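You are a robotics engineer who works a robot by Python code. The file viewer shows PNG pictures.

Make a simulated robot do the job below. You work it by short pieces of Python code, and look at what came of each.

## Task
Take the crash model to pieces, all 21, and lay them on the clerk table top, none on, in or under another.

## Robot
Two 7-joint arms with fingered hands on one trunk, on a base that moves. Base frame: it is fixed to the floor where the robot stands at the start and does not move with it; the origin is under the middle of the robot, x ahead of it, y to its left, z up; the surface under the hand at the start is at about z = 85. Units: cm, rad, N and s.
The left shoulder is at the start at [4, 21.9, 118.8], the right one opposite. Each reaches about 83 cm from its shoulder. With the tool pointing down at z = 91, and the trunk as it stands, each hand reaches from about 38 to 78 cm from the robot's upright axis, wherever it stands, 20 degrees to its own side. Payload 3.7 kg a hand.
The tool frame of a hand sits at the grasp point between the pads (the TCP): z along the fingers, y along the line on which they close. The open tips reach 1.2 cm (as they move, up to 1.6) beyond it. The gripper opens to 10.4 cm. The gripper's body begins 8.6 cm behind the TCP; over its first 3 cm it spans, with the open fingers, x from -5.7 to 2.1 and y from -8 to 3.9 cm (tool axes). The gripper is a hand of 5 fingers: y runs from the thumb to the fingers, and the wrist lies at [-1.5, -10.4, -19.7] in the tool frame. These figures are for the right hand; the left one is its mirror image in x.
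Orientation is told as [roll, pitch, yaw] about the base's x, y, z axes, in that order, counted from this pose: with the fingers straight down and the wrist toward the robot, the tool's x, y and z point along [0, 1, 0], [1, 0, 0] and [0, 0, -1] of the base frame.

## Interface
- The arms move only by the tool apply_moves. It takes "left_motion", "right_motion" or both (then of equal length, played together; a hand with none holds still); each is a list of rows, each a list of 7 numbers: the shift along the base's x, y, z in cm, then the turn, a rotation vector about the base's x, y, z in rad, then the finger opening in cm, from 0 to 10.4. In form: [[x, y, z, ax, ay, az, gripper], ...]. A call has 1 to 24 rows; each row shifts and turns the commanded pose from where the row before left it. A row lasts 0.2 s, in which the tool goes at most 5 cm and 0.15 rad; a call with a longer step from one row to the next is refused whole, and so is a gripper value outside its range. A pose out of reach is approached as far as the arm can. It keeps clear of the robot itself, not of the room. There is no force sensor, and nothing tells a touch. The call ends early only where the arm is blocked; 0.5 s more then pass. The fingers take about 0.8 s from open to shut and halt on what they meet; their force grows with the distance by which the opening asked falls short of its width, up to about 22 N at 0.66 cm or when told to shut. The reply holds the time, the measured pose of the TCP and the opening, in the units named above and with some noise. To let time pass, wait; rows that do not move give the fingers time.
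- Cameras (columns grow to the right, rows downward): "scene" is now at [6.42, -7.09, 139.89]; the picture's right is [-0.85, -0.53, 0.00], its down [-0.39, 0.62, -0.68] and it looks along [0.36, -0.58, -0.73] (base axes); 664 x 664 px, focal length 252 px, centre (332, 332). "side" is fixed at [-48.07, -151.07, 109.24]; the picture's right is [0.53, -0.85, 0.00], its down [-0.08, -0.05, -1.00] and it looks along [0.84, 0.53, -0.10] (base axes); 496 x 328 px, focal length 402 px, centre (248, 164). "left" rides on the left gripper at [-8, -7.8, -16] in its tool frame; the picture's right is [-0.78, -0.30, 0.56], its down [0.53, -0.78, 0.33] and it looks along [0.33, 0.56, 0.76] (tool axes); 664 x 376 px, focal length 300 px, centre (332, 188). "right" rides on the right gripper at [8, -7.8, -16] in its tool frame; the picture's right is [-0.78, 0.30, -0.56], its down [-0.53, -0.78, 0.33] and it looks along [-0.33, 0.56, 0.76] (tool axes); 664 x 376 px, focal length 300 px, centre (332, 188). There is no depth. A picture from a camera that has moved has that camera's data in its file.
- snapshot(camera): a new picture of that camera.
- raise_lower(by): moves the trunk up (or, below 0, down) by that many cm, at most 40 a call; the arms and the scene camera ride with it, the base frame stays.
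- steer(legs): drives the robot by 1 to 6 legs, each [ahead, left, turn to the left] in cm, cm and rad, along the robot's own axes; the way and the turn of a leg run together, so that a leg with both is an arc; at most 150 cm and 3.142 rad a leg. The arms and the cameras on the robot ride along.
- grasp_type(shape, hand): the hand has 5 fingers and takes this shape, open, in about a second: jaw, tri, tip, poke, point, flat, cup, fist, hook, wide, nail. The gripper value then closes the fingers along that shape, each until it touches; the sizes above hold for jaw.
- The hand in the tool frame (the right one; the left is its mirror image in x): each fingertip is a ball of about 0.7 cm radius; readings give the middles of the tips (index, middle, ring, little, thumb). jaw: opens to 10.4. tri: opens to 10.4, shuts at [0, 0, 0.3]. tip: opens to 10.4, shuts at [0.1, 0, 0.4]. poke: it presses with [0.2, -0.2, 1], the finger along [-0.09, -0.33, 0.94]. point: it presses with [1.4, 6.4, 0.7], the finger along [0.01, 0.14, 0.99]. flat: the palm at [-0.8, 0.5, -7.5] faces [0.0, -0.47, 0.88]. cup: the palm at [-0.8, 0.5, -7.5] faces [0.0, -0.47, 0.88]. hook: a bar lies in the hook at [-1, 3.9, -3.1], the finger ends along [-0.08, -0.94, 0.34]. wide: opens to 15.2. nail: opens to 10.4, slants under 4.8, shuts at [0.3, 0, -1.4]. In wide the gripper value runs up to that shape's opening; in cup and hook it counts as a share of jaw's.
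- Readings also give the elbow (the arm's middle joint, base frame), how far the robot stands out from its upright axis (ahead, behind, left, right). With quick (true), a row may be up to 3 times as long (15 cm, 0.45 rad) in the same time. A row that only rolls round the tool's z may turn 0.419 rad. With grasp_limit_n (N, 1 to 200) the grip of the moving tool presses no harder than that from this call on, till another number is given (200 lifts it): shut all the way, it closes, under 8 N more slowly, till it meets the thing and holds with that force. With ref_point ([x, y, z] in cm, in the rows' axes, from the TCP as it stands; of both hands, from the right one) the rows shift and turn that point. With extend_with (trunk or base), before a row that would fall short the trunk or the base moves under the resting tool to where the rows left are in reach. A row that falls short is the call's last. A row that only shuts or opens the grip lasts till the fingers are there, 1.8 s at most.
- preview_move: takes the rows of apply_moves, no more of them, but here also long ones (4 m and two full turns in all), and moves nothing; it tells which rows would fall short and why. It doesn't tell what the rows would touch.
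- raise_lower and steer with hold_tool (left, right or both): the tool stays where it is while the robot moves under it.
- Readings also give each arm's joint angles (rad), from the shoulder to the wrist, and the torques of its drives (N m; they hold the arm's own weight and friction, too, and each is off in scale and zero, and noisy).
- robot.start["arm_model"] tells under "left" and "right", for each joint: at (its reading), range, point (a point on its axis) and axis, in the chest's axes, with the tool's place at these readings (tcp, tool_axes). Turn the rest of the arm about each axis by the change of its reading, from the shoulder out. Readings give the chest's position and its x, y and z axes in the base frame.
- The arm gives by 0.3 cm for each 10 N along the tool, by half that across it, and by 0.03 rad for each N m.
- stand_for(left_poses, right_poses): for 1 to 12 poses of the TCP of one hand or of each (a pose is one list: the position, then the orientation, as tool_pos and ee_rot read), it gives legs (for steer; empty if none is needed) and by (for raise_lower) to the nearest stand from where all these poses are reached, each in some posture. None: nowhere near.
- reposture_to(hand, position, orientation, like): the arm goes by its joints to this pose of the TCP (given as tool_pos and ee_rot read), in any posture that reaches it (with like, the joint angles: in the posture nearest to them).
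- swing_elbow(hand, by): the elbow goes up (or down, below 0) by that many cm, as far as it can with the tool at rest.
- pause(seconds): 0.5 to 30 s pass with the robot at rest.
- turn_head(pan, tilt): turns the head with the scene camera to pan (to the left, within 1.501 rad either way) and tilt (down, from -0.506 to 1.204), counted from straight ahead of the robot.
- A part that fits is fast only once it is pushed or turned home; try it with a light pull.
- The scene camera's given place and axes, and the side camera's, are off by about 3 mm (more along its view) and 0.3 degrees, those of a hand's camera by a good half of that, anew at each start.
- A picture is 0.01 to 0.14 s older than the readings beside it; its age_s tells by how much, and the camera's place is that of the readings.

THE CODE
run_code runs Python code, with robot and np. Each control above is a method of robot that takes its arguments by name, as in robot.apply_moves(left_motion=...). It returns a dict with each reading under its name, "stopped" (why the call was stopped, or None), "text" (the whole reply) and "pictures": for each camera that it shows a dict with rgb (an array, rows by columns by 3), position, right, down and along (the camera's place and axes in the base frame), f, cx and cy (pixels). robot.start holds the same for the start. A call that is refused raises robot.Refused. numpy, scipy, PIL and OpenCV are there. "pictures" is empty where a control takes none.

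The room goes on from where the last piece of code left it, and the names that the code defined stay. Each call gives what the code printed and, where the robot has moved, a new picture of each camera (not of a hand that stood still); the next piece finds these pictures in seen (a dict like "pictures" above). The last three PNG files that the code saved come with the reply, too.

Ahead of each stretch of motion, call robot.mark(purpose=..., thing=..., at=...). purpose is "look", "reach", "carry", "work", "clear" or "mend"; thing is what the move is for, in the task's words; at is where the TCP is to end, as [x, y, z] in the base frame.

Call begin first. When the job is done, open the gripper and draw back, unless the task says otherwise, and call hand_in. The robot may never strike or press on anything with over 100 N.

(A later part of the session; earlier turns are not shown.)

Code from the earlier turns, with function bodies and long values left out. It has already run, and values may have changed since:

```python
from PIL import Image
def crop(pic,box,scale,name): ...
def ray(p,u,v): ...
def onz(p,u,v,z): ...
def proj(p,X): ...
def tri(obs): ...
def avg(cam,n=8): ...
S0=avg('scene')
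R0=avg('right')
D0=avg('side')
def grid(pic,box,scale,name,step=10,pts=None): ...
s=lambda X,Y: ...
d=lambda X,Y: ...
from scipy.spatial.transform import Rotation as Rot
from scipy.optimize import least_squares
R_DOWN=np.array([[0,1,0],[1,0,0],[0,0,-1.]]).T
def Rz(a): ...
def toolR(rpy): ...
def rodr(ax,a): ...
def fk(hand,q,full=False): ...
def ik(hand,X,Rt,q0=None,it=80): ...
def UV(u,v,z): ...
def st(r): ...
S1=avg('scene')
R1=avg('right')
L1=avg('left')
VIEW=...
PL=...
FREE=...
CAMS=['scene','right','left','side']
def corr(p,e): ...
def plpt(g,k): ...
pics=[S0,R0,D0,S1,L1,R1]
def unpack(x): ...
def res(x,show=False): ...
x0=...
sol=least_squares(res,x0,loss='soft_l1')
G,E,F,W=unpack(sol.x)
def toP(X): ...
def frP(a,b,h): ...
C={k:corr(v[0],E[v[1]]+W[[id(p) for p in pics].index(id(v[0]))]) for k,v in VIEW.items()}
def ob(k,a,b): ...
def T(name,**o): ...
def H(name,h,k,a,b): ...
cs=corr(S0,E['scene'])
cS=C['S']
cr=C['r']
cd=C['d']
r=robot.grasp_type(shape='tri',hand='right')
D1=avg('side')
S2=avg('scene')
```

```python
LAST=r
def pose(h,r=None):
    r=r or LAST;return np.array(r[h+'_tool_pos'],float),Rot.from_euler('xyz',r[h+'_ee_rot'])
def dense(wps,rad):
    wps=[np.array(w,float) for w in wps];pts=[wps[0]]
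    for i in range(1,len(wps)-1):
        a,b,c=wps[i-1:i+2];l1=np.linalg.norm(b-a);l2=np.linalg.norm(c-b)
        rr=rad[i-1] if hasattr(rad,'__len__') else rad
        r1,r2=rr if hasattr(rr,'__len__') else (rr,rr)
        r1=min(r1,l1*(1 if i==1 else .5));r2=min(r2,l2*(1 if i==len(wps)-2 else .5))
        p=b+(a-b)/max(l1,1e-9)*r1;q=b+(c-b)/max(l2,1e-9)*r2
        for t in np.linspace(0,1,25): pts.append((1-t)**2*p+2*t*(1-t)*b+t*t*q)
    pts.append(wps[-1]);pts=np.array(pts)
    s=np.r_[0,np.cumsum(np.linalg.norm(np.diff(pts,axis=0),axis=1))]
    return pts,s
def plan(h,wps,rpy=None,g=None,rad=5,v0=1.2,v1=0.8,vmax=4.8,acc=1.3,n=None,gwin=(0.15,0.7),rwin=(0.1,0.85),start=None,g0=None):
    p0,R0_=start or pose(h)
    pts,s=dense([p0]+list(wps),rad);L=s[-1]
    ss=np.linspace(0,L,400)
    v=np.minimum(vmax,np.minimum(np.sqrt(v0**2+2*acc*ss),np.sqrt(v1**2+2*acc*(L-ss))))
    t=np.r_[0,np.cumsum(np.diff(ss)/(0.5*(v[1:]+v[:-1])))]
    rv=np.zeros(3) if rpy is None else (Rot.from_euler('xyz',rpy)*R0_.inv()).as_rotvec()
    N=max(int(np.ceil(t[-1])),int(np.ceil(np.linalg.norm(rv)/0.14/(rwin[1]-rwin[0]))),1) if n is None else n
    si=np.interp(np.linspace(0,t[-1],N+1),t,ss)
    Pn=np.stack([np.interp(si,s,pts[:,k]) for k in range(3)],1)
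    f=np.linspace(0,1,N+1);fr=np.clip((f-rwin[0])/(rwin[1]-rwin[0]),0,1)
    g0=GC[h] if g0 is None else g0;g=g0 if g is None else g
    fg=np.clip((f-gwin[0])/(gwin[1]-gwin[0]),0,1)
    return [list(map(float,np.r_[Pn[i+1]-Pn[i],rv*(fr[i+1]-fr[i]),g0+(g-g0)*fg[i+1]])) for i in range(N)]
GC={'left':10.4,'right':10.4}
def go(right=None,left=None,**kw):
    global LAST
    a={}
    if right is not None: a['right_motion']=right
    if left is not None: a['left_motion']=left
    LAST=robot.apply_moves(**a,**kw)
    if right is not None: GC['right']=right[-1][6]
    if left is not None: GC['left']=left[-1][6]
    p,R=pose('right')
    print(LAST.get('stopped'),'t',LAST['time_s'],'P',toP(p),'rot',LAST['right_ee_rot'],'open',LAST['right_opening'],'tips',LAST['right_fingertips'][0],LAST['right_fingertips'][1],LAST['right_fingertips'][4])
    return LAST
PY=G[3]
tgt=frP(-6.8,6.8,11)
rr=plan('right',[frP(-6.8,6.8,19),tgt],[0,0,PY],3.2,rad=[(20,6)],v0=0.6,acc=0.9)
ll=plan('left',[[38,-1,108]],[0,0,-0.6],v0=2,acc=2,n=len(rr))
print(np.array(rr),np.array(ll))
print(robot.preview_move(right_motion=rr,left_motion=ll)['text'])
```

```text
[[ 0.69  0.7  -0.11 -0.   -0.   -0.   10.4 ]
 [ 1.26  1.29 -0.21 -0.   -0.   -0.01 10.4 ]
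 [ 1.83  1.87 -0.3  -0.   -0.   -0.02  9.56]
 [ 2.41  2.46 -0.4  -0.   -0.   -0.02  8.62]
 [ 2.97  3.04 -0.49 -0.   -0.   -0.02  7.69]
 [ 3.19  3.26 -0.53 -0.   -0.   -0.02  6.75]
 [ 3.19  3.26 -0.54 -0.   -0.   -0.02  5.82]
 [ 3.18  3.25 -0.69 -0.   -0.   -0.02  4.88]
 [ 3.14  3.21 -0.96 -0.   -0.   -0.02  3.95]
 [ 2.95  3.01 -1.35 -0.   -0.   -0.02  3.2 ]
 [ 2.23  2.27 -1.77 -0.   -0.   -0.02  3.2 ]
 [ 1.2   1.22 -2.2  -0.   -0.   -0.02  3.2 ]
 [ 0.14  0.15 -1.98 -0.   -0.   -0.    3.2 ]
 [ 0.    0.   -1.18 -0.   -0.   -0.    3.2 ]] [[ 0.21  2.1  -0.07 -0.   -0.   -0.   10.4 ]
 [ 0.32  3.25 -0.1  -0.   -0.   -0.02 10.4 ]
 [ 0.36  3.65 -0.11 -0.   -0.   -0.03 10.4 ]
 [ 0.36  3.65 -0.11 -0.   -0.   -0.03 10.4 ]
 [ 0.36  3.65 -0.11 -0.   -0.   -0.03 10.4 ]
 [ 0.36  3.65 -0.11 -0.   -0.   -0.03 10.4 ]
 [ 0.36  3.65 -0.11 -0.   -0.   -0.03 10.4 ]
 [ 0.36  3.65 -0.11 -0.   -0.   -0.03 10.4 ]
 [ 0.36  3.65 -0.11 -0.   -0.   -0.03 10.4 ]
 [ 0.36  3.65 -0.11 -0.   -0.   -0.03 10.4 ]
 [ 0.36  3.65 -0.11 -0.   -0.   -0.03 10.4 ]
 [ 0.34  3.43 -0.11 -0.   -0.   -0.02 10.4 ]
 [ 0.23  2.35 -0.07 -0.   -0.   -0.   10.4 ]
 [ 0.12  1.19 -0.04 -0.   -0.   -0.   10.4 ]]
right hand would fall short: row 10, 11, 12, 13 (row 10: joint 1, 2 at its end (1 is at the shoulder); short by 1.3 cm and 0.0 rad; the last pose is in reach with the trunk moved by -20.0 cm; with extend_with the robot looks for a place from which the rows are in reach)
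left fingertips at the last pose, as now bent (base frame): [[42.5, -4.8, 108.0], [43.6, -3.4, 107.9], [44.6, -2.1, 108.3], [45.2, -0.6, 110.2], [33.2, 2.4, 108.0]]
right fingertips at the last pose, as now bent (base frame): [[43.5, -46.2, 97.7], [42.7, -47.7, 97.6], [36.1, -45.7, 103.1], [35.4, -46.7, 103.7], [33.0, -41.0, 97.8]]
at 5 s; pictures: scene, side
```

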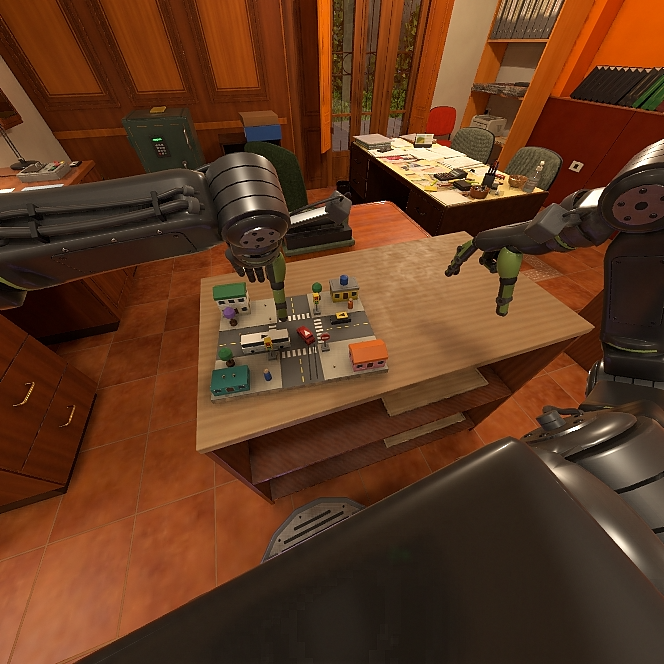

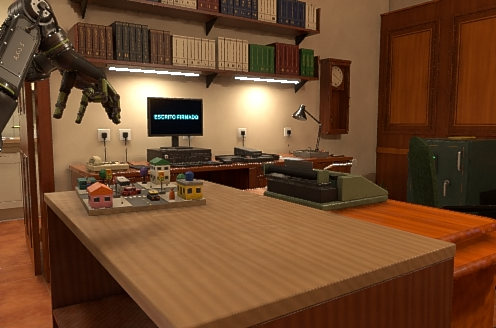

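```python
def chest(r=None):
    r=r or LAST;return np.array(r['chest position']),np.array(r['chest axes']).T
def track(h,rows,q=None):
    c,M=chest();p,R=pose(h);q=np.array(LAST[h+'_joint angles']) if q is None else q
    for w in rows:
        p=p+w[:3];R=Rot.from_rotvec(w[3:6])*R
        q,e,pts=ik(h,M.T@(p-c),M.T@R.as_matrix()@R_DOWN,q)
        print(q,round(e,2),'elbow',c+M@pts[3])
track('right',rr)
pv=robot.preview_move(right_motion=rr);print({k:v for k,v in pv.items() if k!='pictures'})
def pvw(h,wps,rpy):
    p,R=pose(h);rows=[]
    for w,e in zip(wps,rpy):
        R2=Rot.from_euler('xyz',e);rows.append(list(map(float,np.r_[np.array(w)-p,(R2*R.inv()).as_rotvec(),5])));p=np.array(w);R=R2
    return robot.preview_move(**{h+'_motion':rows})['text'].split('\n')[0]
for nm,w in dict(tl=(-6.8,6.8,5.7),teal=(-12.5,16.2,2),white=(12.6,16.2,2),red=(-1.7,-2.3,1),yel=(12.6,-16,2)).items():
    print(nm,pvw('right',[frP(-12,-25,12),frP(w[0],w[1],12),frP(*w)],[[0,0,PY]]*3))
print(robot.stand_for(right_poses=[list(frP(*w))+[0,0,PY] for w in [(-6.8,6.8,5.7),(-12.5,16.2,2),(12.6,16.2,2),(-12,-28,1),(10,-35,1)]])['text'])
```

```text
[ 0.16  1.11  0.69  2.31  1.37 -1.96  0.44] 0.0 elbow [-16.36 -75.08 106.42]
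[ 0.19  1.15  0.61  2.33  1.36 -1.91  0.52] 0.01 elbow [-16.31 -75.56 107.55]
[ 0.24  1.24  0.45  2.37  1.36 -1.82  0.66] 0.0 elbow [-16.35 -76.4  110.03]
[ 0.48  1.45  0.04  2.39  1.38 -1.6   0.85] 0.01 elbow [-17.29 -77.41 116.54]
[ 0.91  1.18 -0.35  2.4   1.24 -1.83  0.96] 0.01 elbow [ -9.33 -77.66 112.65]
[ 1.05  0.98 -0.53  2.38  1.12 -1.96  1.07] 0.0 elbow [ -2.76 -76.43 111.24]
[ 1.21  0.87 -0.77  2.32  1.06 -1.96  1.19] 0.01 elbow [  1.58 -75.35 112.65]
[ 1.31  0.74 -0.94  2.25  1.   -1.95  1.29] 0.0 elbow [  5.66 -73.54 113.7 ]
[ 1.34  0.61 -1.04  2.15  0.92 -1.96  1.35] 0.02 elbow [  9.38 -70.98 113.7 ]
[ 1.34  0.48 -1.11  2.04  0.84 -1.95  1.39] 0.0 elbow [ 12.33 -68.19 113.28]
[ 1.33  0.39 -1.16  1.95  0.78 -1.92  1.42] 0.0 elbow [ 14.11 -65.96 112.62]
[ 1.31  0.35 -1.21  1.89  0.73 -1.89  1.44] 0.0 elbow [ 14.77 -64.74 111.63]
[ 1.27  0.35 -1.24  1.89  0.69 -1.86  1.46] 0.0 elbow [ 14.49 -64.7  110.63]
[ 1.25  0.35 -1.25  1.89  0.67 -1.84  1.46] 0.0 elbow [ 14.24 -64.75 110.03]
{'stopped': None, 'text': 'right hand would fall short: row 9, 10, 11, 12 (row 9: the arm would meet the other arm; short by 1.0 cm and 0.0 rad; the last pose is in reach with the trunk moved by -20.0 cm; with extend_with the robot looks for a place from which the rows are in reach)\nright fingertips at the last pose, as now bent (base frame): [[43.5, -46.2, 97.7], [42.7, -47.7, 97.6], [36.1, -45.7, 103.1], [35.4, -46.7, 103.7], [33.0, -41.0, 97.8]]', 'right hand would fall short': 'row 9, 10, 11, 12 (row 9: the arm would meet the other arm; short by 1.0 cm and 0.0 rad; the last pose is in reach with the trunk moved by -20.0 cm; with extend_with the robot looks for a place from which the rows are in reach)', 'right fingertips at the last pose, as now bent (base frame)': [[43.5, -46.2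, 97.7], [42.7, -47.7, 97.6], [36.1, -45.7, 103.1], [35.4, -46.7, 103.7], [33.0, -41.0, 97.8]]}
tl right hand would fall short: row 2, 3 (row 2: the arm would meet the other arm; short by 7.7 cm and 0.0 rad; the last pose is in reach with the trunk moved by -25.0 cm; with extend_with the robot looks for a place from which the rows are in reach)
teal right hand would fall short: row 3 (row 3: the arm would meet the other arm; short by 5.9 cm and 0.0 rad; another posture of the arm reaches the last pose; with extend_with the robot looks for a place from which the rows are in reach)
white right hand would fall short: row 2, 3 (row 2: the arm would meet the other arm; short by 20.7 cm and 0.0 rad; no clear posture reaches the last pose from here; it does with the base 7.1 cm ahead and 7.1 to the left and the trunk moved by -15.0; it does with the tool turned by [0.14, -0.506, 0.0] rad about the base axes; with extend_with the robot looks for a place from which the rows are in reach)
red right hand would fall short: row 2, 3 (row 2: the arm would meet the other arm; short by 0.6 cm and 0.0 rad; another posture of the arm reaches the last pose; with extend_with the robot looks for a place from which the rows are in reach)
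yel every row is in reach
legs: [[0.0, 0.0, 0.524]]
by: 0.0
at 5 s; pictures: scene, side
```

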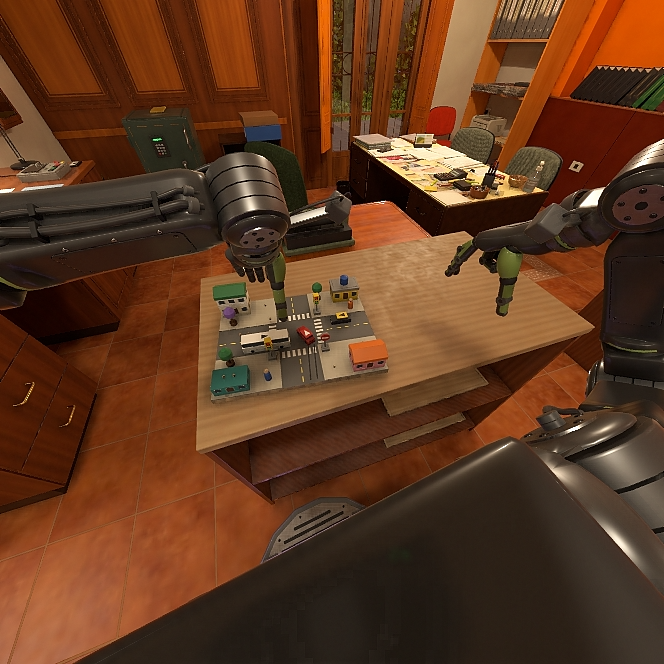

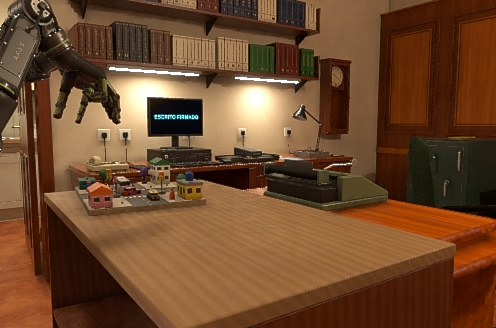

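```python
def pvw2(wps,rpy):
    p,R=pose('right');rows=[]
    for w,e in zip(wps,rpy):
        R2=Rot.from_euler('xyz',e);rows.append(list(map(float,np.r_[np.array(w)-p,(R2*R.inv()).as_rotvec(),5])));p=np.array(w);R=R2
    l=[[4.5,45,-1.4,0,0,-0.26,10.4]]+[[0,0,0,0,0,0,10.4]]*(len(rows)-1)
    return [t for t in robot.preview_move(right_motion=rows,left_motion=l)['text'].split('\n') if 'fingertips' not in t]
for nm,w in dict(tl=(-6.8,6.8,5.7),teal=(-12.5,16.2,2),white=(12.6,16.2,2),red=(-1.7,-2.3,1),yel=(12.6,-16,2)).items():
    print(nm,pvw2([frP(-6,-27,12),frP(w[0],w[1],12),frP(*w)],[[0,0,PY]]*3))
print(toP(pose('right')[0]))
for via in [(-6,-25,13),(-3,-22,13),(-10,-25,12),(0,-20,14)]:
    rr=plan('right',[frP(*via),frP(-6.8,6.8,13),frP(-6.8,6.8,10)],[0,0,PY],3.2,rad=[12,(10,3)],v0=0.6,acc=0.9)
    ll=plan('left',[[38,-1,108]],[0,0,-0.6],v0=2,acc=2,n=len(rr))
    print(via,len(rr),robot.preview_move(right_motion=rr,left_motion=ll)['text'].split('\n')[0])
```

```text
tl ['every row is in reach']
teal ['every row is in reach']
white ['every row is in reach']
red ['every row is in reach']
yel ['every row is in reach']
[-16.54 -32.57  23.72]
(-6, -25, 13) 14 every row is in reach
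(-3, -22, 13) 14 right hand would fall short: row 11, 12, 13, 14 (row 11: joint 1, 2 at its end (1 is at the shoulder); short by 2.6 cm and 0.017 rad; the last pose is in reach with the trunk moved by -25.0 cm; with extend_with the robot looks for a place from which the rows are in reach)
(-10, -25, 12) 14 every row is in reach
(0, -20, 14) 15 right hand would fall short: row 12, 13, 14, 15 (row 12: joint 1, 2 at its end (1 is at the shoulder); short by 3.4 cm and 0.017 rad; the last pose is in reach with the trunk moved by -25.0 cm; with extend_with the robot looks for a place from which the rows are in reach)
at 5 s; pictures: scene, side
```

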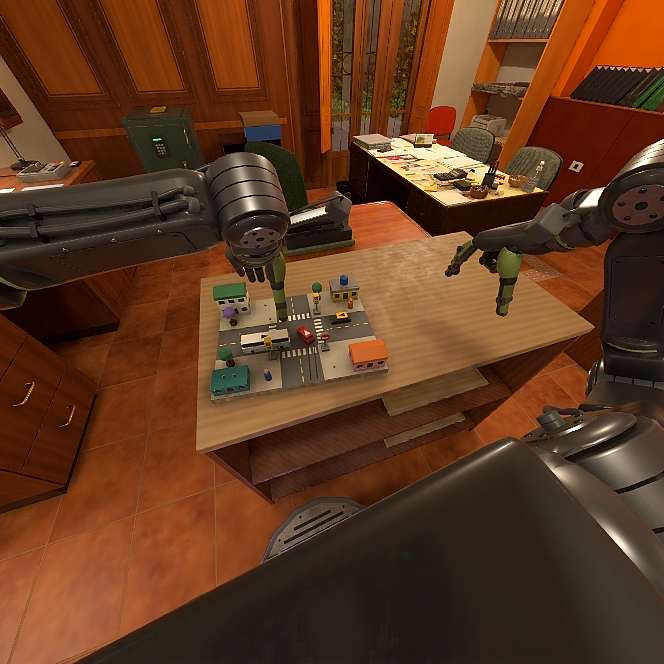

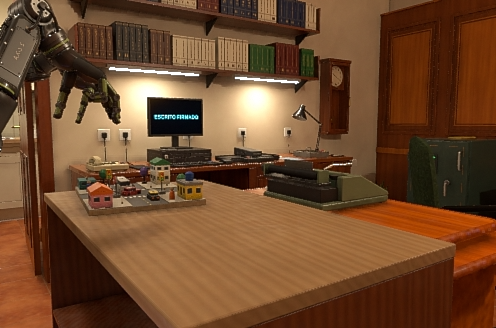

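```python
rr=plan('right',[frP(-10,-25,12),frP(-6.8,6.8,13),frP(-6.8,6.8,10)],[0,0,PY],3.2,rad=[12,(10,3)],v0=0.6,acc=0.9)
ll=plan('left',[[38,-1,108]],[0,0,-0.6],v0=2,acc=2,n=len(rr))
robot.mark(purpose='reach',thing='traffic light',at=list(frP(-6.8,6.8,5.9)))
r=go(rr,ll);print(r['text'])
```

```text
None t 9.1 P [-6.94  6.98 10.21] rot [0.0, 0.002, -0.531] open 2.92 tips [0.91, 2.27, 0.36] [-0.87, 2.38, 0.37] [-0.06, -2.26, 0.32]
time_s: 9.1
left_tool_pos: [38.02, -0.83, 108.28]
left_ee_rot: [0.002, -0.003, -0.6]
left_opening: 10.35
left_shape: jaw
left_fingertips: [[-0.57, 5.81, 0.25], [1.11, 5.88, 0.37], [2.82, 6.01, -0.08], [4.34, 5.76, -1.87], [0.02, -5.89, 0.15]]
left_joint angles: [1.777, 1.758, -1.386, 2.26, 1.623, -1.265, 0.267]
left_joint torques: [2.31, -3.95, 5.29, 0.06, -0.29, 0.94, 0.04]
left_elbow: [10.59, 26.06, 118.22]
right_tool_pos: [38.08, -43.96, 97.17]
right_ee_rot: [0.0, 0.002, -0.531]
right_opening: 2.92
right_shape: tri
right_fingertips: [[0.91, 2.27, 0.36], [-0.87, 2.38, 0.37], [-2.5, -0.65, -5.48], [-3.72, -0.8, -6.2], [-0.06, -2.26, 0.32]]
right_joint angles: [1.262, 0.361, -1.283, 1.888, 0.679, -1.815, 1.484]
right_joint torques: [14.88, 0.62, 6.99, 2.45, -0.58, 0.22, 0.19]
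right_elbow: [14.01, -64.81, 110.08]
left joints allow a turn about the tool's z of: [3.316, -1.222]
right joints allow a turn about the tool's z of: [1.745, -4.014]
trunk travel left (down, up): [-42.5, 4.6]
robot x, y, heading: [-7.21, -24.48, -0.334]
stands out: [54.8, 32.6, 60.2, 37.6]
chest position: [-6.81, -24.25, 118.73]
chest axes: [[0.9442, -0.3292, -0.0013], [0.3292, 0.9442, -0.0016], [0.0018, 0.0011, 1.0]]
head pan, tilt: [-0.401, 0.852]
at 9 s; pictures: scene, right, left, side
```

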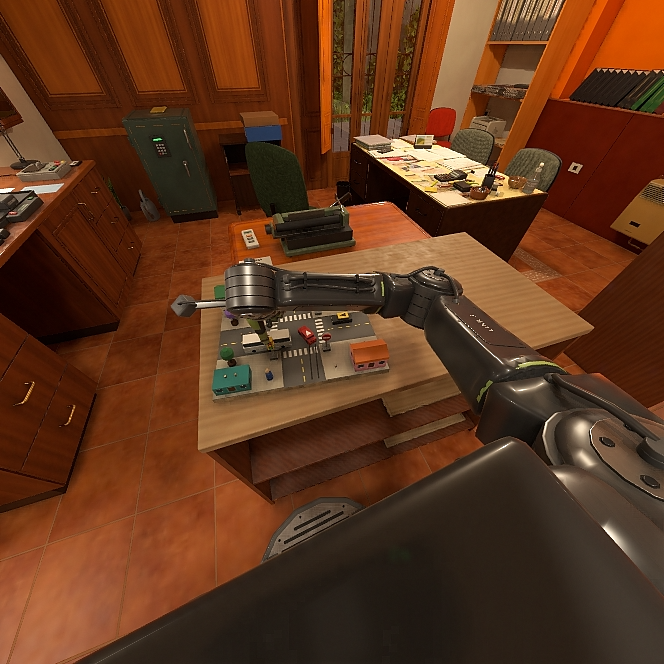

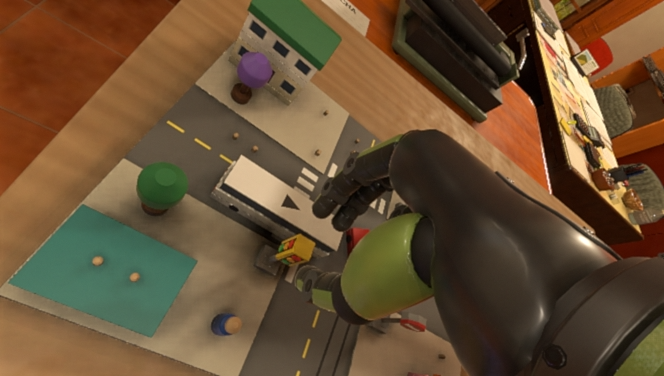

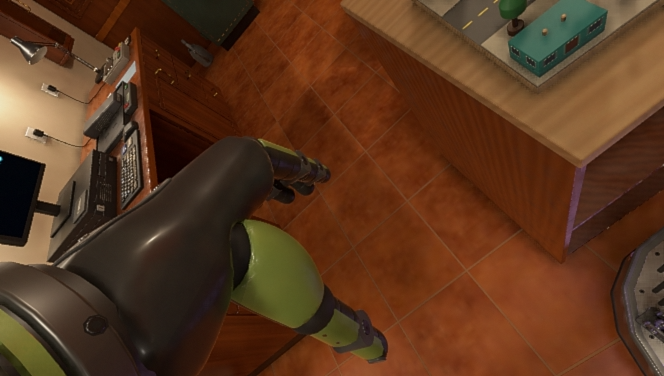

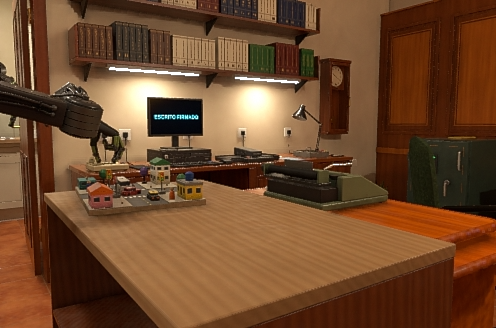

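```python
from PIL import ImageDraw
def boxl(ca,cb,da,db,h0,h1,yaw=0):
    c=[np.array([ca,cb,0])+Rz(yaw)@[sa*da/2,sb*db/2,0] for sa,sb in[(-1,-1),(-1,1),(1,1),(1,-1)]]
    L=[]
    for i in range(4):
        p,q=c[i],c[(i+1)%4]
        L+=[(p+[0,0,h0],q+[0,0,h0]),(p+[0,0,h1],q+[0,0,h1]),(p+[0,0,h0],p+[0,0,h1])]
    return L
def circ(ca,cb,rad,h):
    t=np.linspace(0,2*np.pi,17);P_=np.stack([ca+rad*np.cos(t),cb+rad*np.sin(t),h+0*t],1);return list(zip(P_[:-1],P_[1:]))
MOD={'plate':boxl(0,0,2*G[5],2*G[7],-1.5,0),
'teal':boxl(-12.5,16.2,5,7.8,0,2.8),'whiteL':boxl(12.5,16.2,5,7.8,0,3.4),'whiteU':boxl(12.5,16.2,5,7.8,3.4,6.8),'groof':boxl(12.5,16.2,5.5,8.3,6.8,7.7),
'yellow':boxl(12.5,-16.2,5,7.8,0,3.6),'froof':boxl(12.5,-16.2,5.5,8.3,3.6,4.6),'tank':circ(12.5,-16.2,1.1,4.6)+circ(12.5,-16.2,1.1,7.2),
'pink':boxl(-12.5,-16.2,5,7.8,0,3.4),'oroof':boxl(-12.5,-16.2,5.5,8.3,3.4,4.3),
'bus':boxl(-2.52,7.95,3,11.7,0,3.5),'taxi':boxl(2.5,-13,2.4,5.7,0,1.15),'red':boxl(-1.67,-2.27,5.7,2.4,0,1.15,0.37),
'tl1':boxl(-6.8,6.8,1.3,1.3,4.3,7)+boxl(-6.8,6.8,1.9,1.9,0,0.7),'tl2':boxl(6.8,-6.8,1.3,1.3,4.3,7)+boxl(6.8,-6.8,1.9,1.9,0,0.7),
'stop':boxl(-6.8,-6.8,0.7,2.4,3.9,6.3)+boxl(-6.8,-6.8,1.9,1.9,0,0.7),
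'treeG':circ(-7,17,1.45,4.5)+circ(-7,17,1,0),'treeP':circ(7,17,1.45,4.5)+circ(7,17,1,0),'treeG2':circ(12.8,-8,1.45,4.5)+circ(12.8,-8,1,0),
'figB':circ(-12.8,8,.8,0)+circ(-12.8,8,.55,3.2),'figO':circ(7,-17,.8,0)+circ(7,-17,.55,3.2)}
def over(pic,box,scale,name,keys=None,extra=[],tips=True,step=20):
    grid(pic,box,scale,name,step);im=Image.open(name);d=ImageDraw.Draw(im)
    f=lambda X:tuple((proj(pic,X)-box[:2])*scale)
    for k in (MOD if keys is None else keys):
        for p,q in MOD[k]:
            if (frP(*p)-pic['position'])@pic['along']>2 and (frP(*q)-pic['position'])@pic['along']>2: d.line([f(frP(*p)),f(frP(*q))],fill=(0,255,0))
    for p,q in extra: d.line([f(frP(*p)),f(frP(*q))],fill=(255,255,0))
    if tips:
        p,R=pose('right');M=R.as_matrix()@R_DOWN
        for i in (0,1,4):
            X=p+M@LAST['right_fingertips'][i];u,v=f(X);rad=0.7*pic['f']/((X-pic['position'])@pic['along'])*scale
            d.ellipse([u-rad,v-rad,u+rad,v+rad],outline=(255,0,255))
    im.save(name)
def cam(c,n=4): return corr(avg(c,n),E[c])
R2raw=avg('right');L2raw=avg('left');R2=corr(R2raw,E['right']);L2=corr(L2raw,E['left'])
over(R2,(0,130,360,376),4,'a.png');over(R2,(150,0,400,230),5,'b.png');over(L2,(400,0,664,180),5,'c.png',['plate','teal','treeG'])
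```

```text
at 9 s; pictures: a.png, b.png, c.png
```

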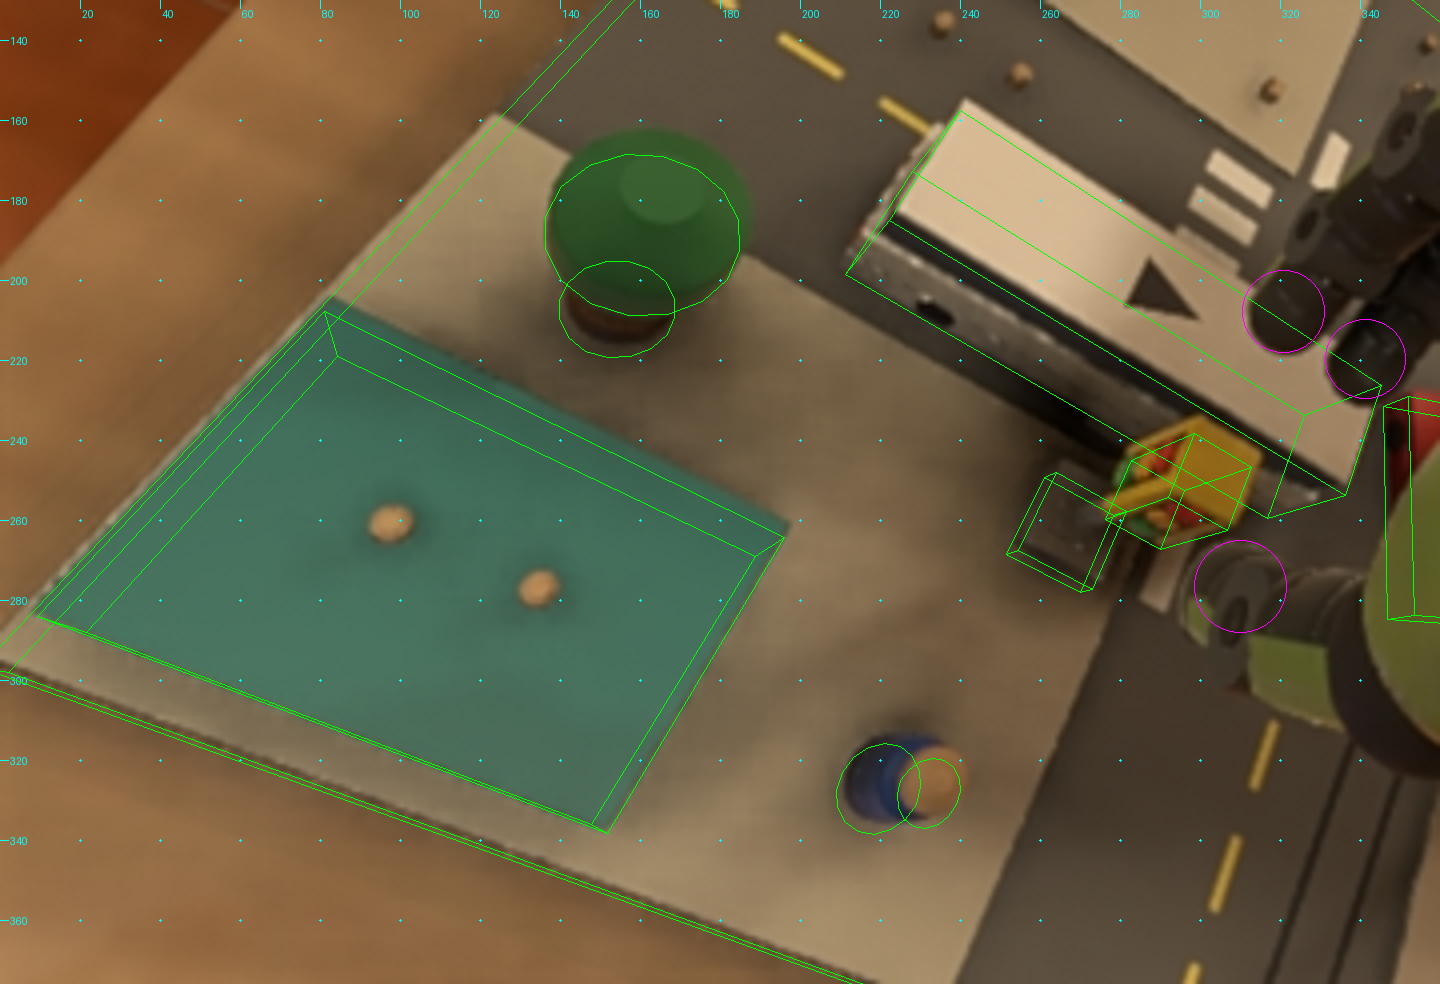

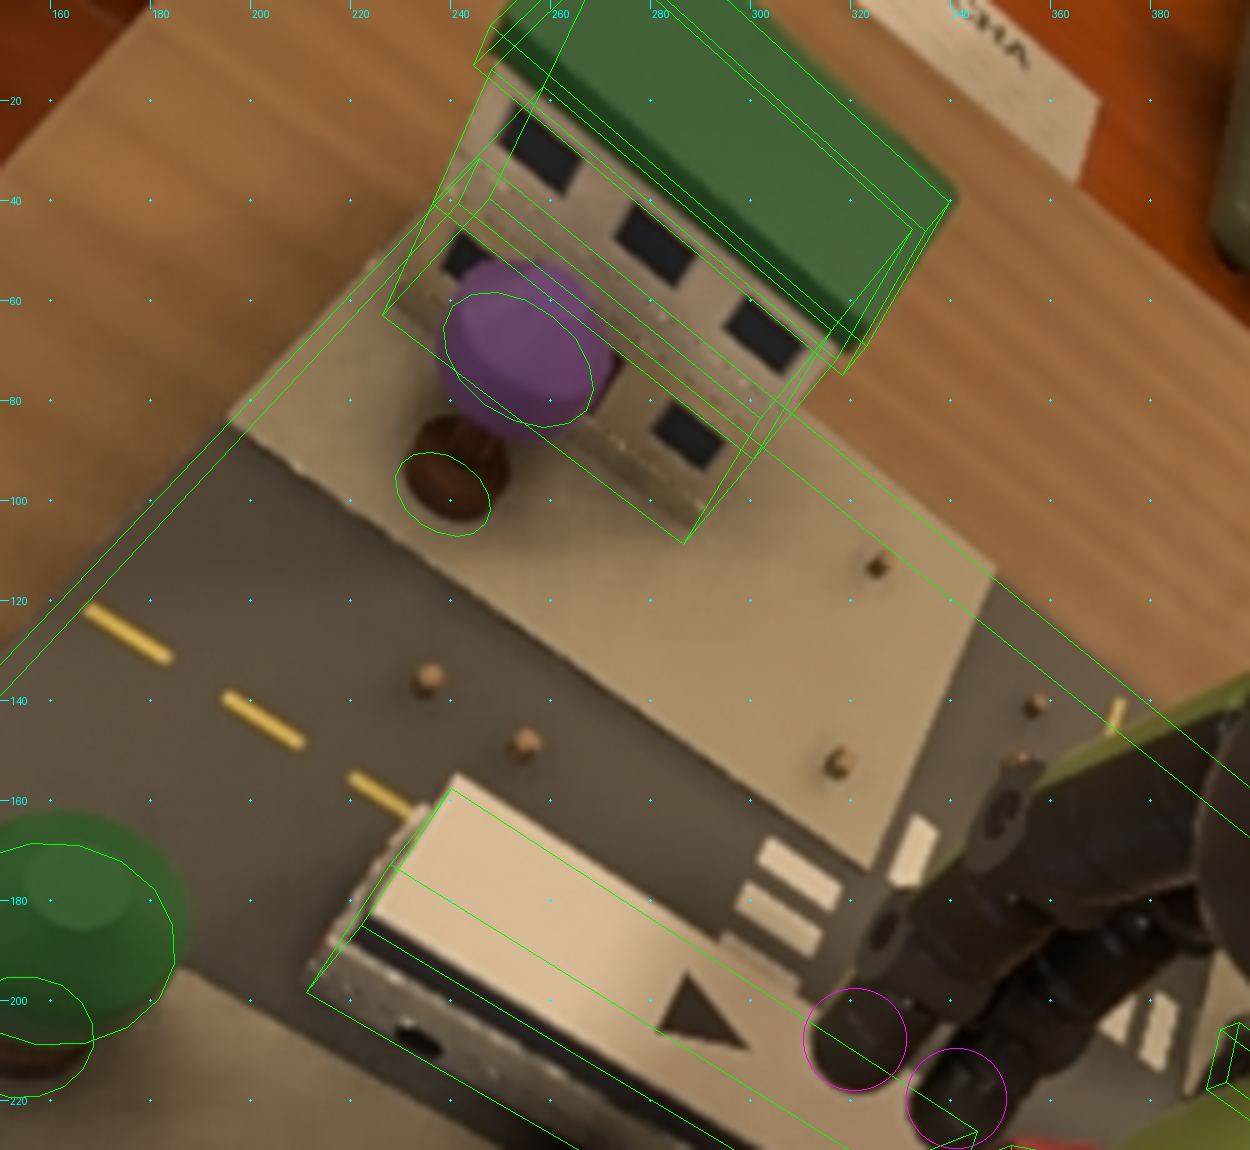

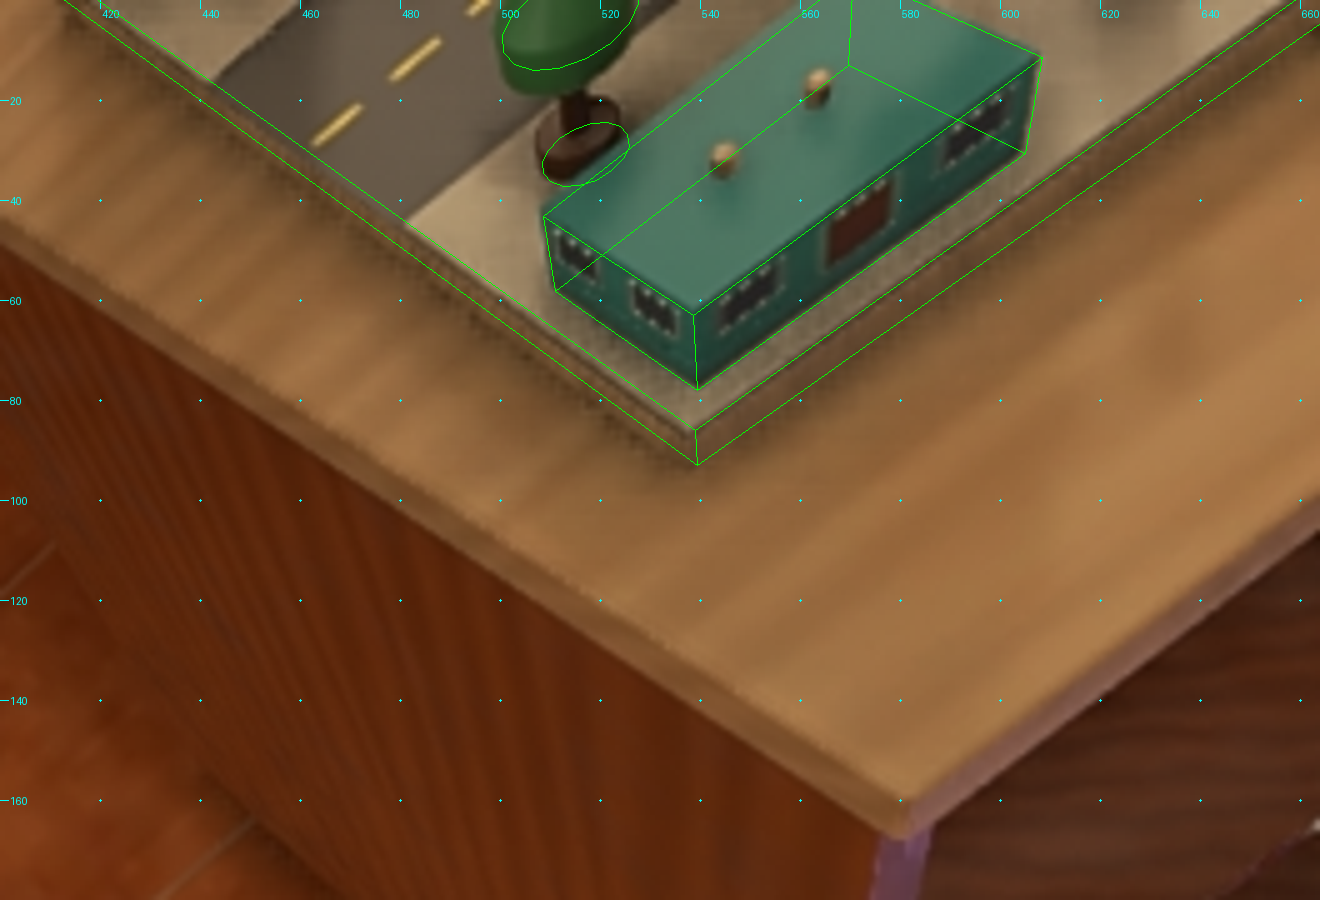

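```python
VIEW.update({'Ra':(R2raw,'right',0,130,4),'Rb':(R2raw,'right',150,0,5),'Lc':(L2raw,'left',400,0,5)})
pics=[S0,R0,D0,S1,L1,R1,R2raw,L2raw]
PL[(-1,2)].update(Ra=(495,113),Lc=(403,219));PL[(1,1)].update(Rb=(868,870));PL[(1,2)].update(Rb=(228,418),Lc=(208,85));PL[(2,1)].update(Rb=(995,569));PL[(-2,2)].update(Lc=(695,428))
FREE['tl1'].update(Ra=(1212,470));FREE['figB'].update(Ra=(934,780));FREE['treeP'].update(Rb=(528,350));FREE['treeG'].update(Ra=(652,215))
FREE['peg1']=dict(Ra=(391,523),Lc=(724,152),r=(345,610),S=(166,777))
FREE['peg2']=dict(Ra=(538,587),Lc=(819,77),r=(400,708),S=(238,769))
FREE['tealfr']=dict(Ra=(791,524),r=(576,771),S=(331,700),Lb=(395,935))
FREE['tealfl']=dict(Ra=(330,295),r=(388,458),S=(88,738),Lc=(540,213))
FREE['tealnr']=dict(Ra=(610,832),r=(346,903),Lc=(1042,55))
FREE['busA']=dict(r=(876,541),Lb=(284,620),S=(286,491),Rb=(457,772))
FREE['busB']=dict(r=(778,590),Lb=(301,720),S=(287,558),Rb=(371,912))
FREE['busC']=dict(r=(1042,1024),Lb=(699,588),S=(618,510),Ra=(1348,487))
FREE['pg3']=dict(Rb=(430,675),r=(896,492),Lb=(290,548))
FREE['pg4']=dict(Rb=(526,740),r=(939,564),Lb=(349,524))
FREE['pg5']=dict(Rb=(839,758),r=(1164,688),Lb=(490,330))
p_,R_=pose('right');TIP=[(p_+R_.as_matrix()@R_DOWN@LAST['right_fingertips'][i],uv) for i,uv in[(0,(857,1043)),(1,(957,1100))]]
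def res2(x,show=False):
    g,E,F,W=unpack(x);c=corr(R2raw,E['right']+W[6]);o=[]
    for X,(a,b) in TIP: o+=list((proj(c,X)-[150+a/5,b/5])/0.8)
    if show: print('tips',o)
    return np.r_[res(x,show),o]
x0=np.r_[G,np.concatenate([E[c] for c in CAMS]),np.concatenate([tri([(VIEW[k][0],VIEW[k][2]+a/VIEW[k][4],VIEW[k][3]+b/VIEW[k][4]) for k,(a,b) in o.items()])[0] for o in FREE.values()]),np.zeros(6*len(pics))]
sol=least_squares(res2,x0,loss='soft_l1');G,E,F,W=unpack(sol.x);res2(sol.x,True)
np.set_printoptions(precision=3);print(G);print(E);print(W);np.set_printoptions(precision=2)
for k,f in zip(FREE,F): print(k,toP(f))
C={k:corr(v[0],E[v[1]]+W[[id(p) for p in pics].index(id(v[0]))]) for k,v in VIEW.items()}
for k,top,bot,X in [('Lc',(695,428),(697,463),(-G[5],G[7])),('R',(668,957),(667,974),(-G[5],-G[7])),('d',(167,543),(168,589),(-G[5],-G[7])),('d',(1222,440),(1222,492),(G[5],-G[7])),('S',(1316,728),(1313,752),(-G[5],-G[7]))]:
    dpx=proj(C[k],frP(*X,-1))-proj(C[k],frP(*X,0));print(k,(np.array(bot)-top)/VIEW[k][4]@dpx/(dpx@dpx))
print(tri([ob('Lc',905,797),(C['S'],196,450.5),(C['r'],40,208.5),(C['d'],44,193)]))
```

```text
tips [np.float64(-0.5980054467544704), np.float64(-0.9015653400645363), np.float64(0.056954340795627445), np.float64(-0.32058237706117154)]
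(-2, 2) Lc [-1.15  0.04]
(-1, 2) Lc [0.36 0.87]
(1, 2) Lc [-0.07 -0.72]
(-1, -2) s [-0.8  -0.33]
(2, -1) s [ 0.42 -0.71]
(2, -1) R [ 1.6  -0.14]
figO s [0.16 1.11]
[ 40.743 -53.63   87.041  -0.534   5.018  15.86    5.021  20.817]
{'scene': array([-0.008,  0.239, -0.046, -0.001, -0.   , -0.004]), 'right': array([0.051, 0.03 , 0.15 , 0.003, 0.002, 0.001]), 'left': array([ 0.004, -0.21 , -0.1  ,  0.004, -0.   , -0.001]), 'side': array([ 0.093,  0.001,  0.422, -0.004,  0.002, -0.001])}
[[-0.002  0.009 -0.004 -0.    -0.     0.   ]
 [ 0.131 -0.025  0.019  0.     0.002  0.   ]
 [ 0.002  0.     0.002 -0.     0.    -0.   ]
 [ 0.002 -0.006  0.004  0.     0.    -0.   ]
 [ 0.001 -0.023 -0.004  0.     0.    -0.   ]
 [-0.01  -0.005 -0.021  0.    -0.     0.   ]
 [-0.019  0.058  0.004 -0.    -0.    -0.   ]
 [-0.001  0.012  0.003 -0.    -0.     0.   ]]
tl2 [ 6.73 -6.83  7.09]
tl1 [-6.84  6.83  6.89]
treeP [ 6.88 16.95  4.56]
treeG [-6.86 17.04  4.27]
treeG2 [12.75 -8.    4.54]
figB [-12.79   7.98   3.13]
figO [  7.02 -16.98   3.21]
peg1 [-12.6   17.27   3.61]
peg2 [-12.61  15.08   3.65]
tealfr [-10.02  12.31   2.94]
tealfl [-10.    20.06   2.87]
tealnr [-15.15  12.24   2.82]
busA [-1.05 13.81  3.58]
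busB [-4.04 13.75  3.54]
busC [-4.03  2.15  3.45]
pg3 [ 2.54 15.1   0.26]
pg4 [ 2.6  12.91  0.17]
pg5 [6.93 6.85 0.32]
Lc 1.452393222613224
R 1.524380869752124
d 1.322982122551868
d 1.7046538264412885
S 1.474536862497209
(array([ 30.67, -20.49,  85.21]), [array([ 0.9, -0.1]), array([-0.2, -0.6]), array([-1.8,  0.1]), array([0.2, 0.2])])
at 9 s; pictures: none, as the robot has not moved
```

```python
PY=G[3]
def hold(g,n=1): return [[0,0,0,0,0,0,g] for i in range(n)]
def up(zs,g): return [[0,0,z,0,0,0,g] for z in zs]
robot.mark(purpose='reach',thing='traffic light',at=list(frP(-6.83,6.83,5.95)))
go(plan('right',[frP(-6.83,6.83,8),frP(-6.83,6.83,5.95)],[0,0,PY],rad=1,v0=1,v1=0.6))
go(hold(0),grasp_limit_n=12);print(LAST['right_joint torques'])
Ra=cam('right');over(Ra,(200,130,420,330),5,'a.png',['tl1'])
robot.mark(purpose='work',thing='traffic light',at=list(frP(-6.83,6.83,8)))
go(up([.3,.4,.6,.8],0));print(LAST['right_joint torques'])
Rb=cam('right');over(Rb,(200,130,420,330),5,'b.png',['tl1','bus','figB'])
Db=cam('side');over(Db,(60,130,220,220),8,'c.png',['plate'])
```

```text
None t 10.0 P [-6.88  6.78  5.85] rot [-0.004, 0.001, -0.536] open 2.92 tips [0.91, 2.27, 0.36] [-0.87, 2.38, 0.37] [-0.06, -2.26, 0.32]
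None t 11.7 P [-6.89  6.74  5.86] rot [-0.002, 0.001, -0.536] open 0.72 tips [0.95, 1.44, 0.46] [-0.84, 0.5, 0.19] [0.12, -0.92, 0.28]
[15.13, -0.46, 7.09, 2.72, -0.71, 0.38, 0.2]
None t 13.2 P [-6.71  6.8   8.02] rot [-0.002, 0.002, -0.535] open 0.01 tips [0.89, 0.62, 0.38] [-0.94, 0.42, 0.3] [-0.02, -0.58, 0.19]
[14.2, 0.86, 6.81, 2.66, -0.61, 0.29, 0.18]
at 13 s; pictures: scene, right, side, a.png, b.png, c.png
```

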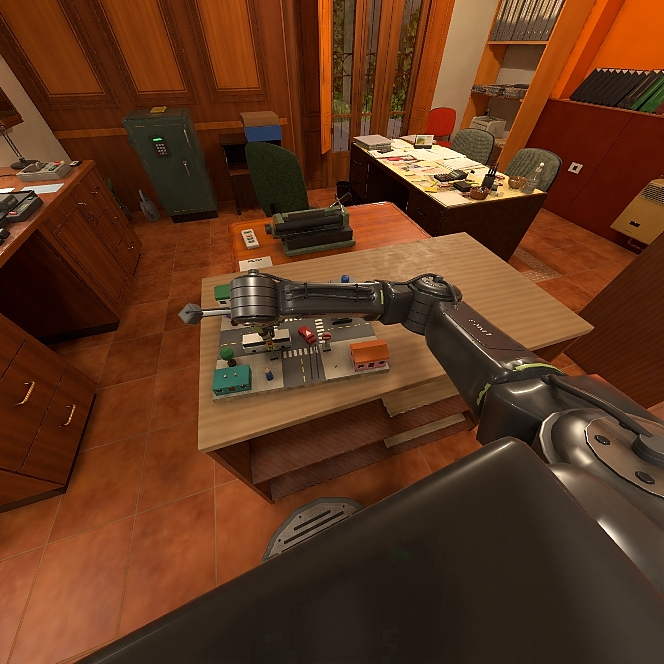

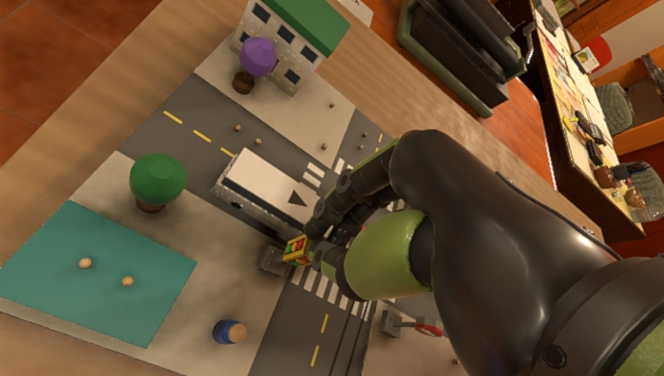

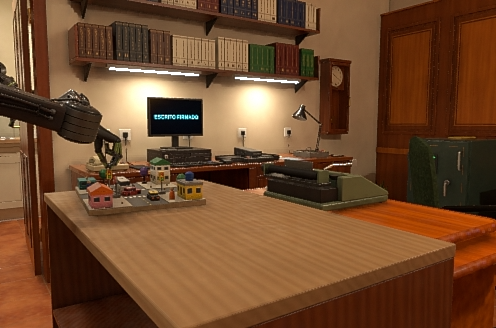

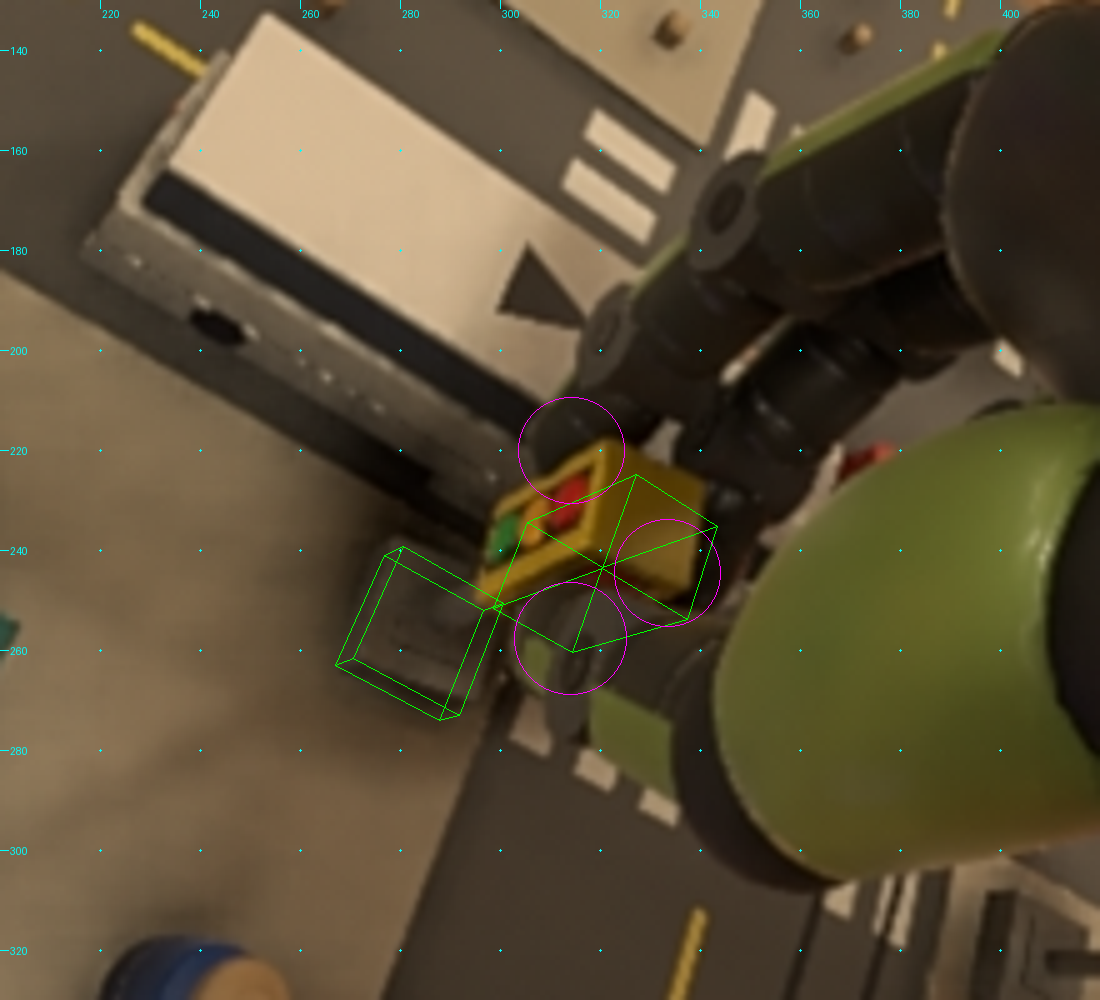

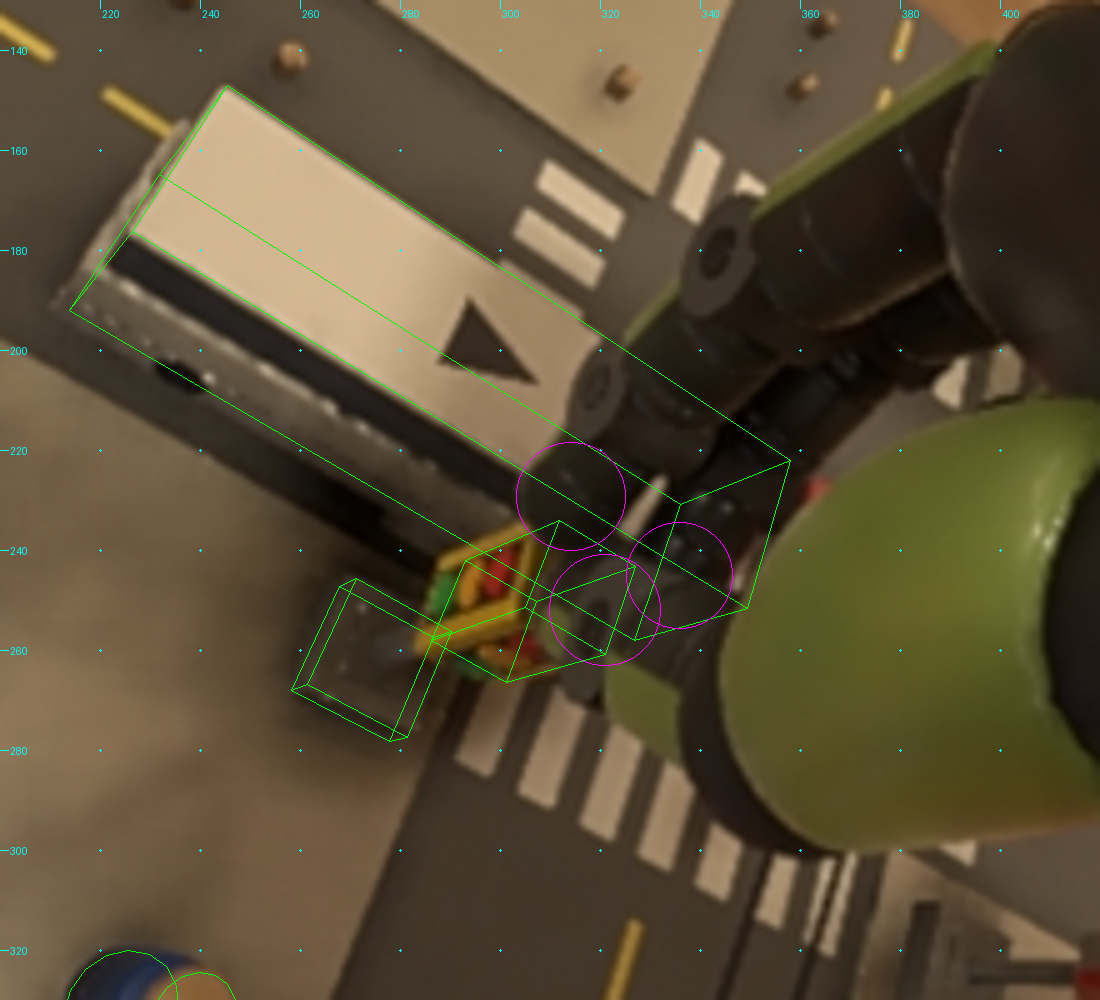

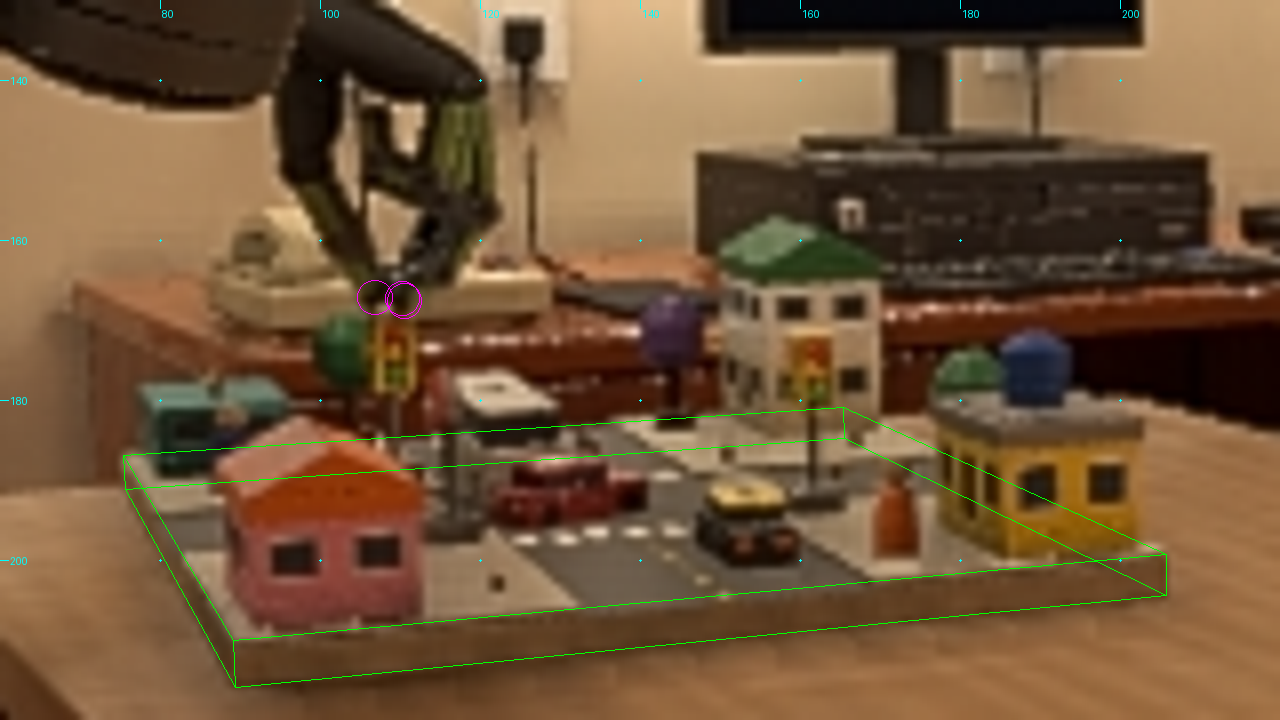

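```python
robot.mark(purpose='mend',thing='traffic light',at=list(frP(-6.83,6.83,9)))
go([[0,0,0.5,0,0,0,1.5],[0,0,0.5,0,0,0,3]])
LAST=robot.grasp_type(shape='tip',hand='right');GC['right']=10.4;print(LAST['right_fingertips'],LAST['right_opening'])
Ra=cam('right');over(Ra,(220,190,360,300),8,'a.png',['tl1'])
Db=cam('side');over(Db,(60,130,160,220),10,'c.png',['tl1'])
```

```text
None t 14.1 P [-6.97  6.65  9.01] rot [-0.002, 0.002, -0.533] open 2.69 tips [0.91, 2.19, 0.42] [-0.89, 2.21, 0.39] [-0.03, -2.32, 0.19]
[[0.07, 5.76, 0.17], [-0.89, -0.41, -4.4], [-2.48, -0.66, -5.5], [-3.54, -0.78, -6.09], [0.01, -5.86, 0.27]] 9.21
at 17 s; pictures: scene, right, side, a.png, c.png
```

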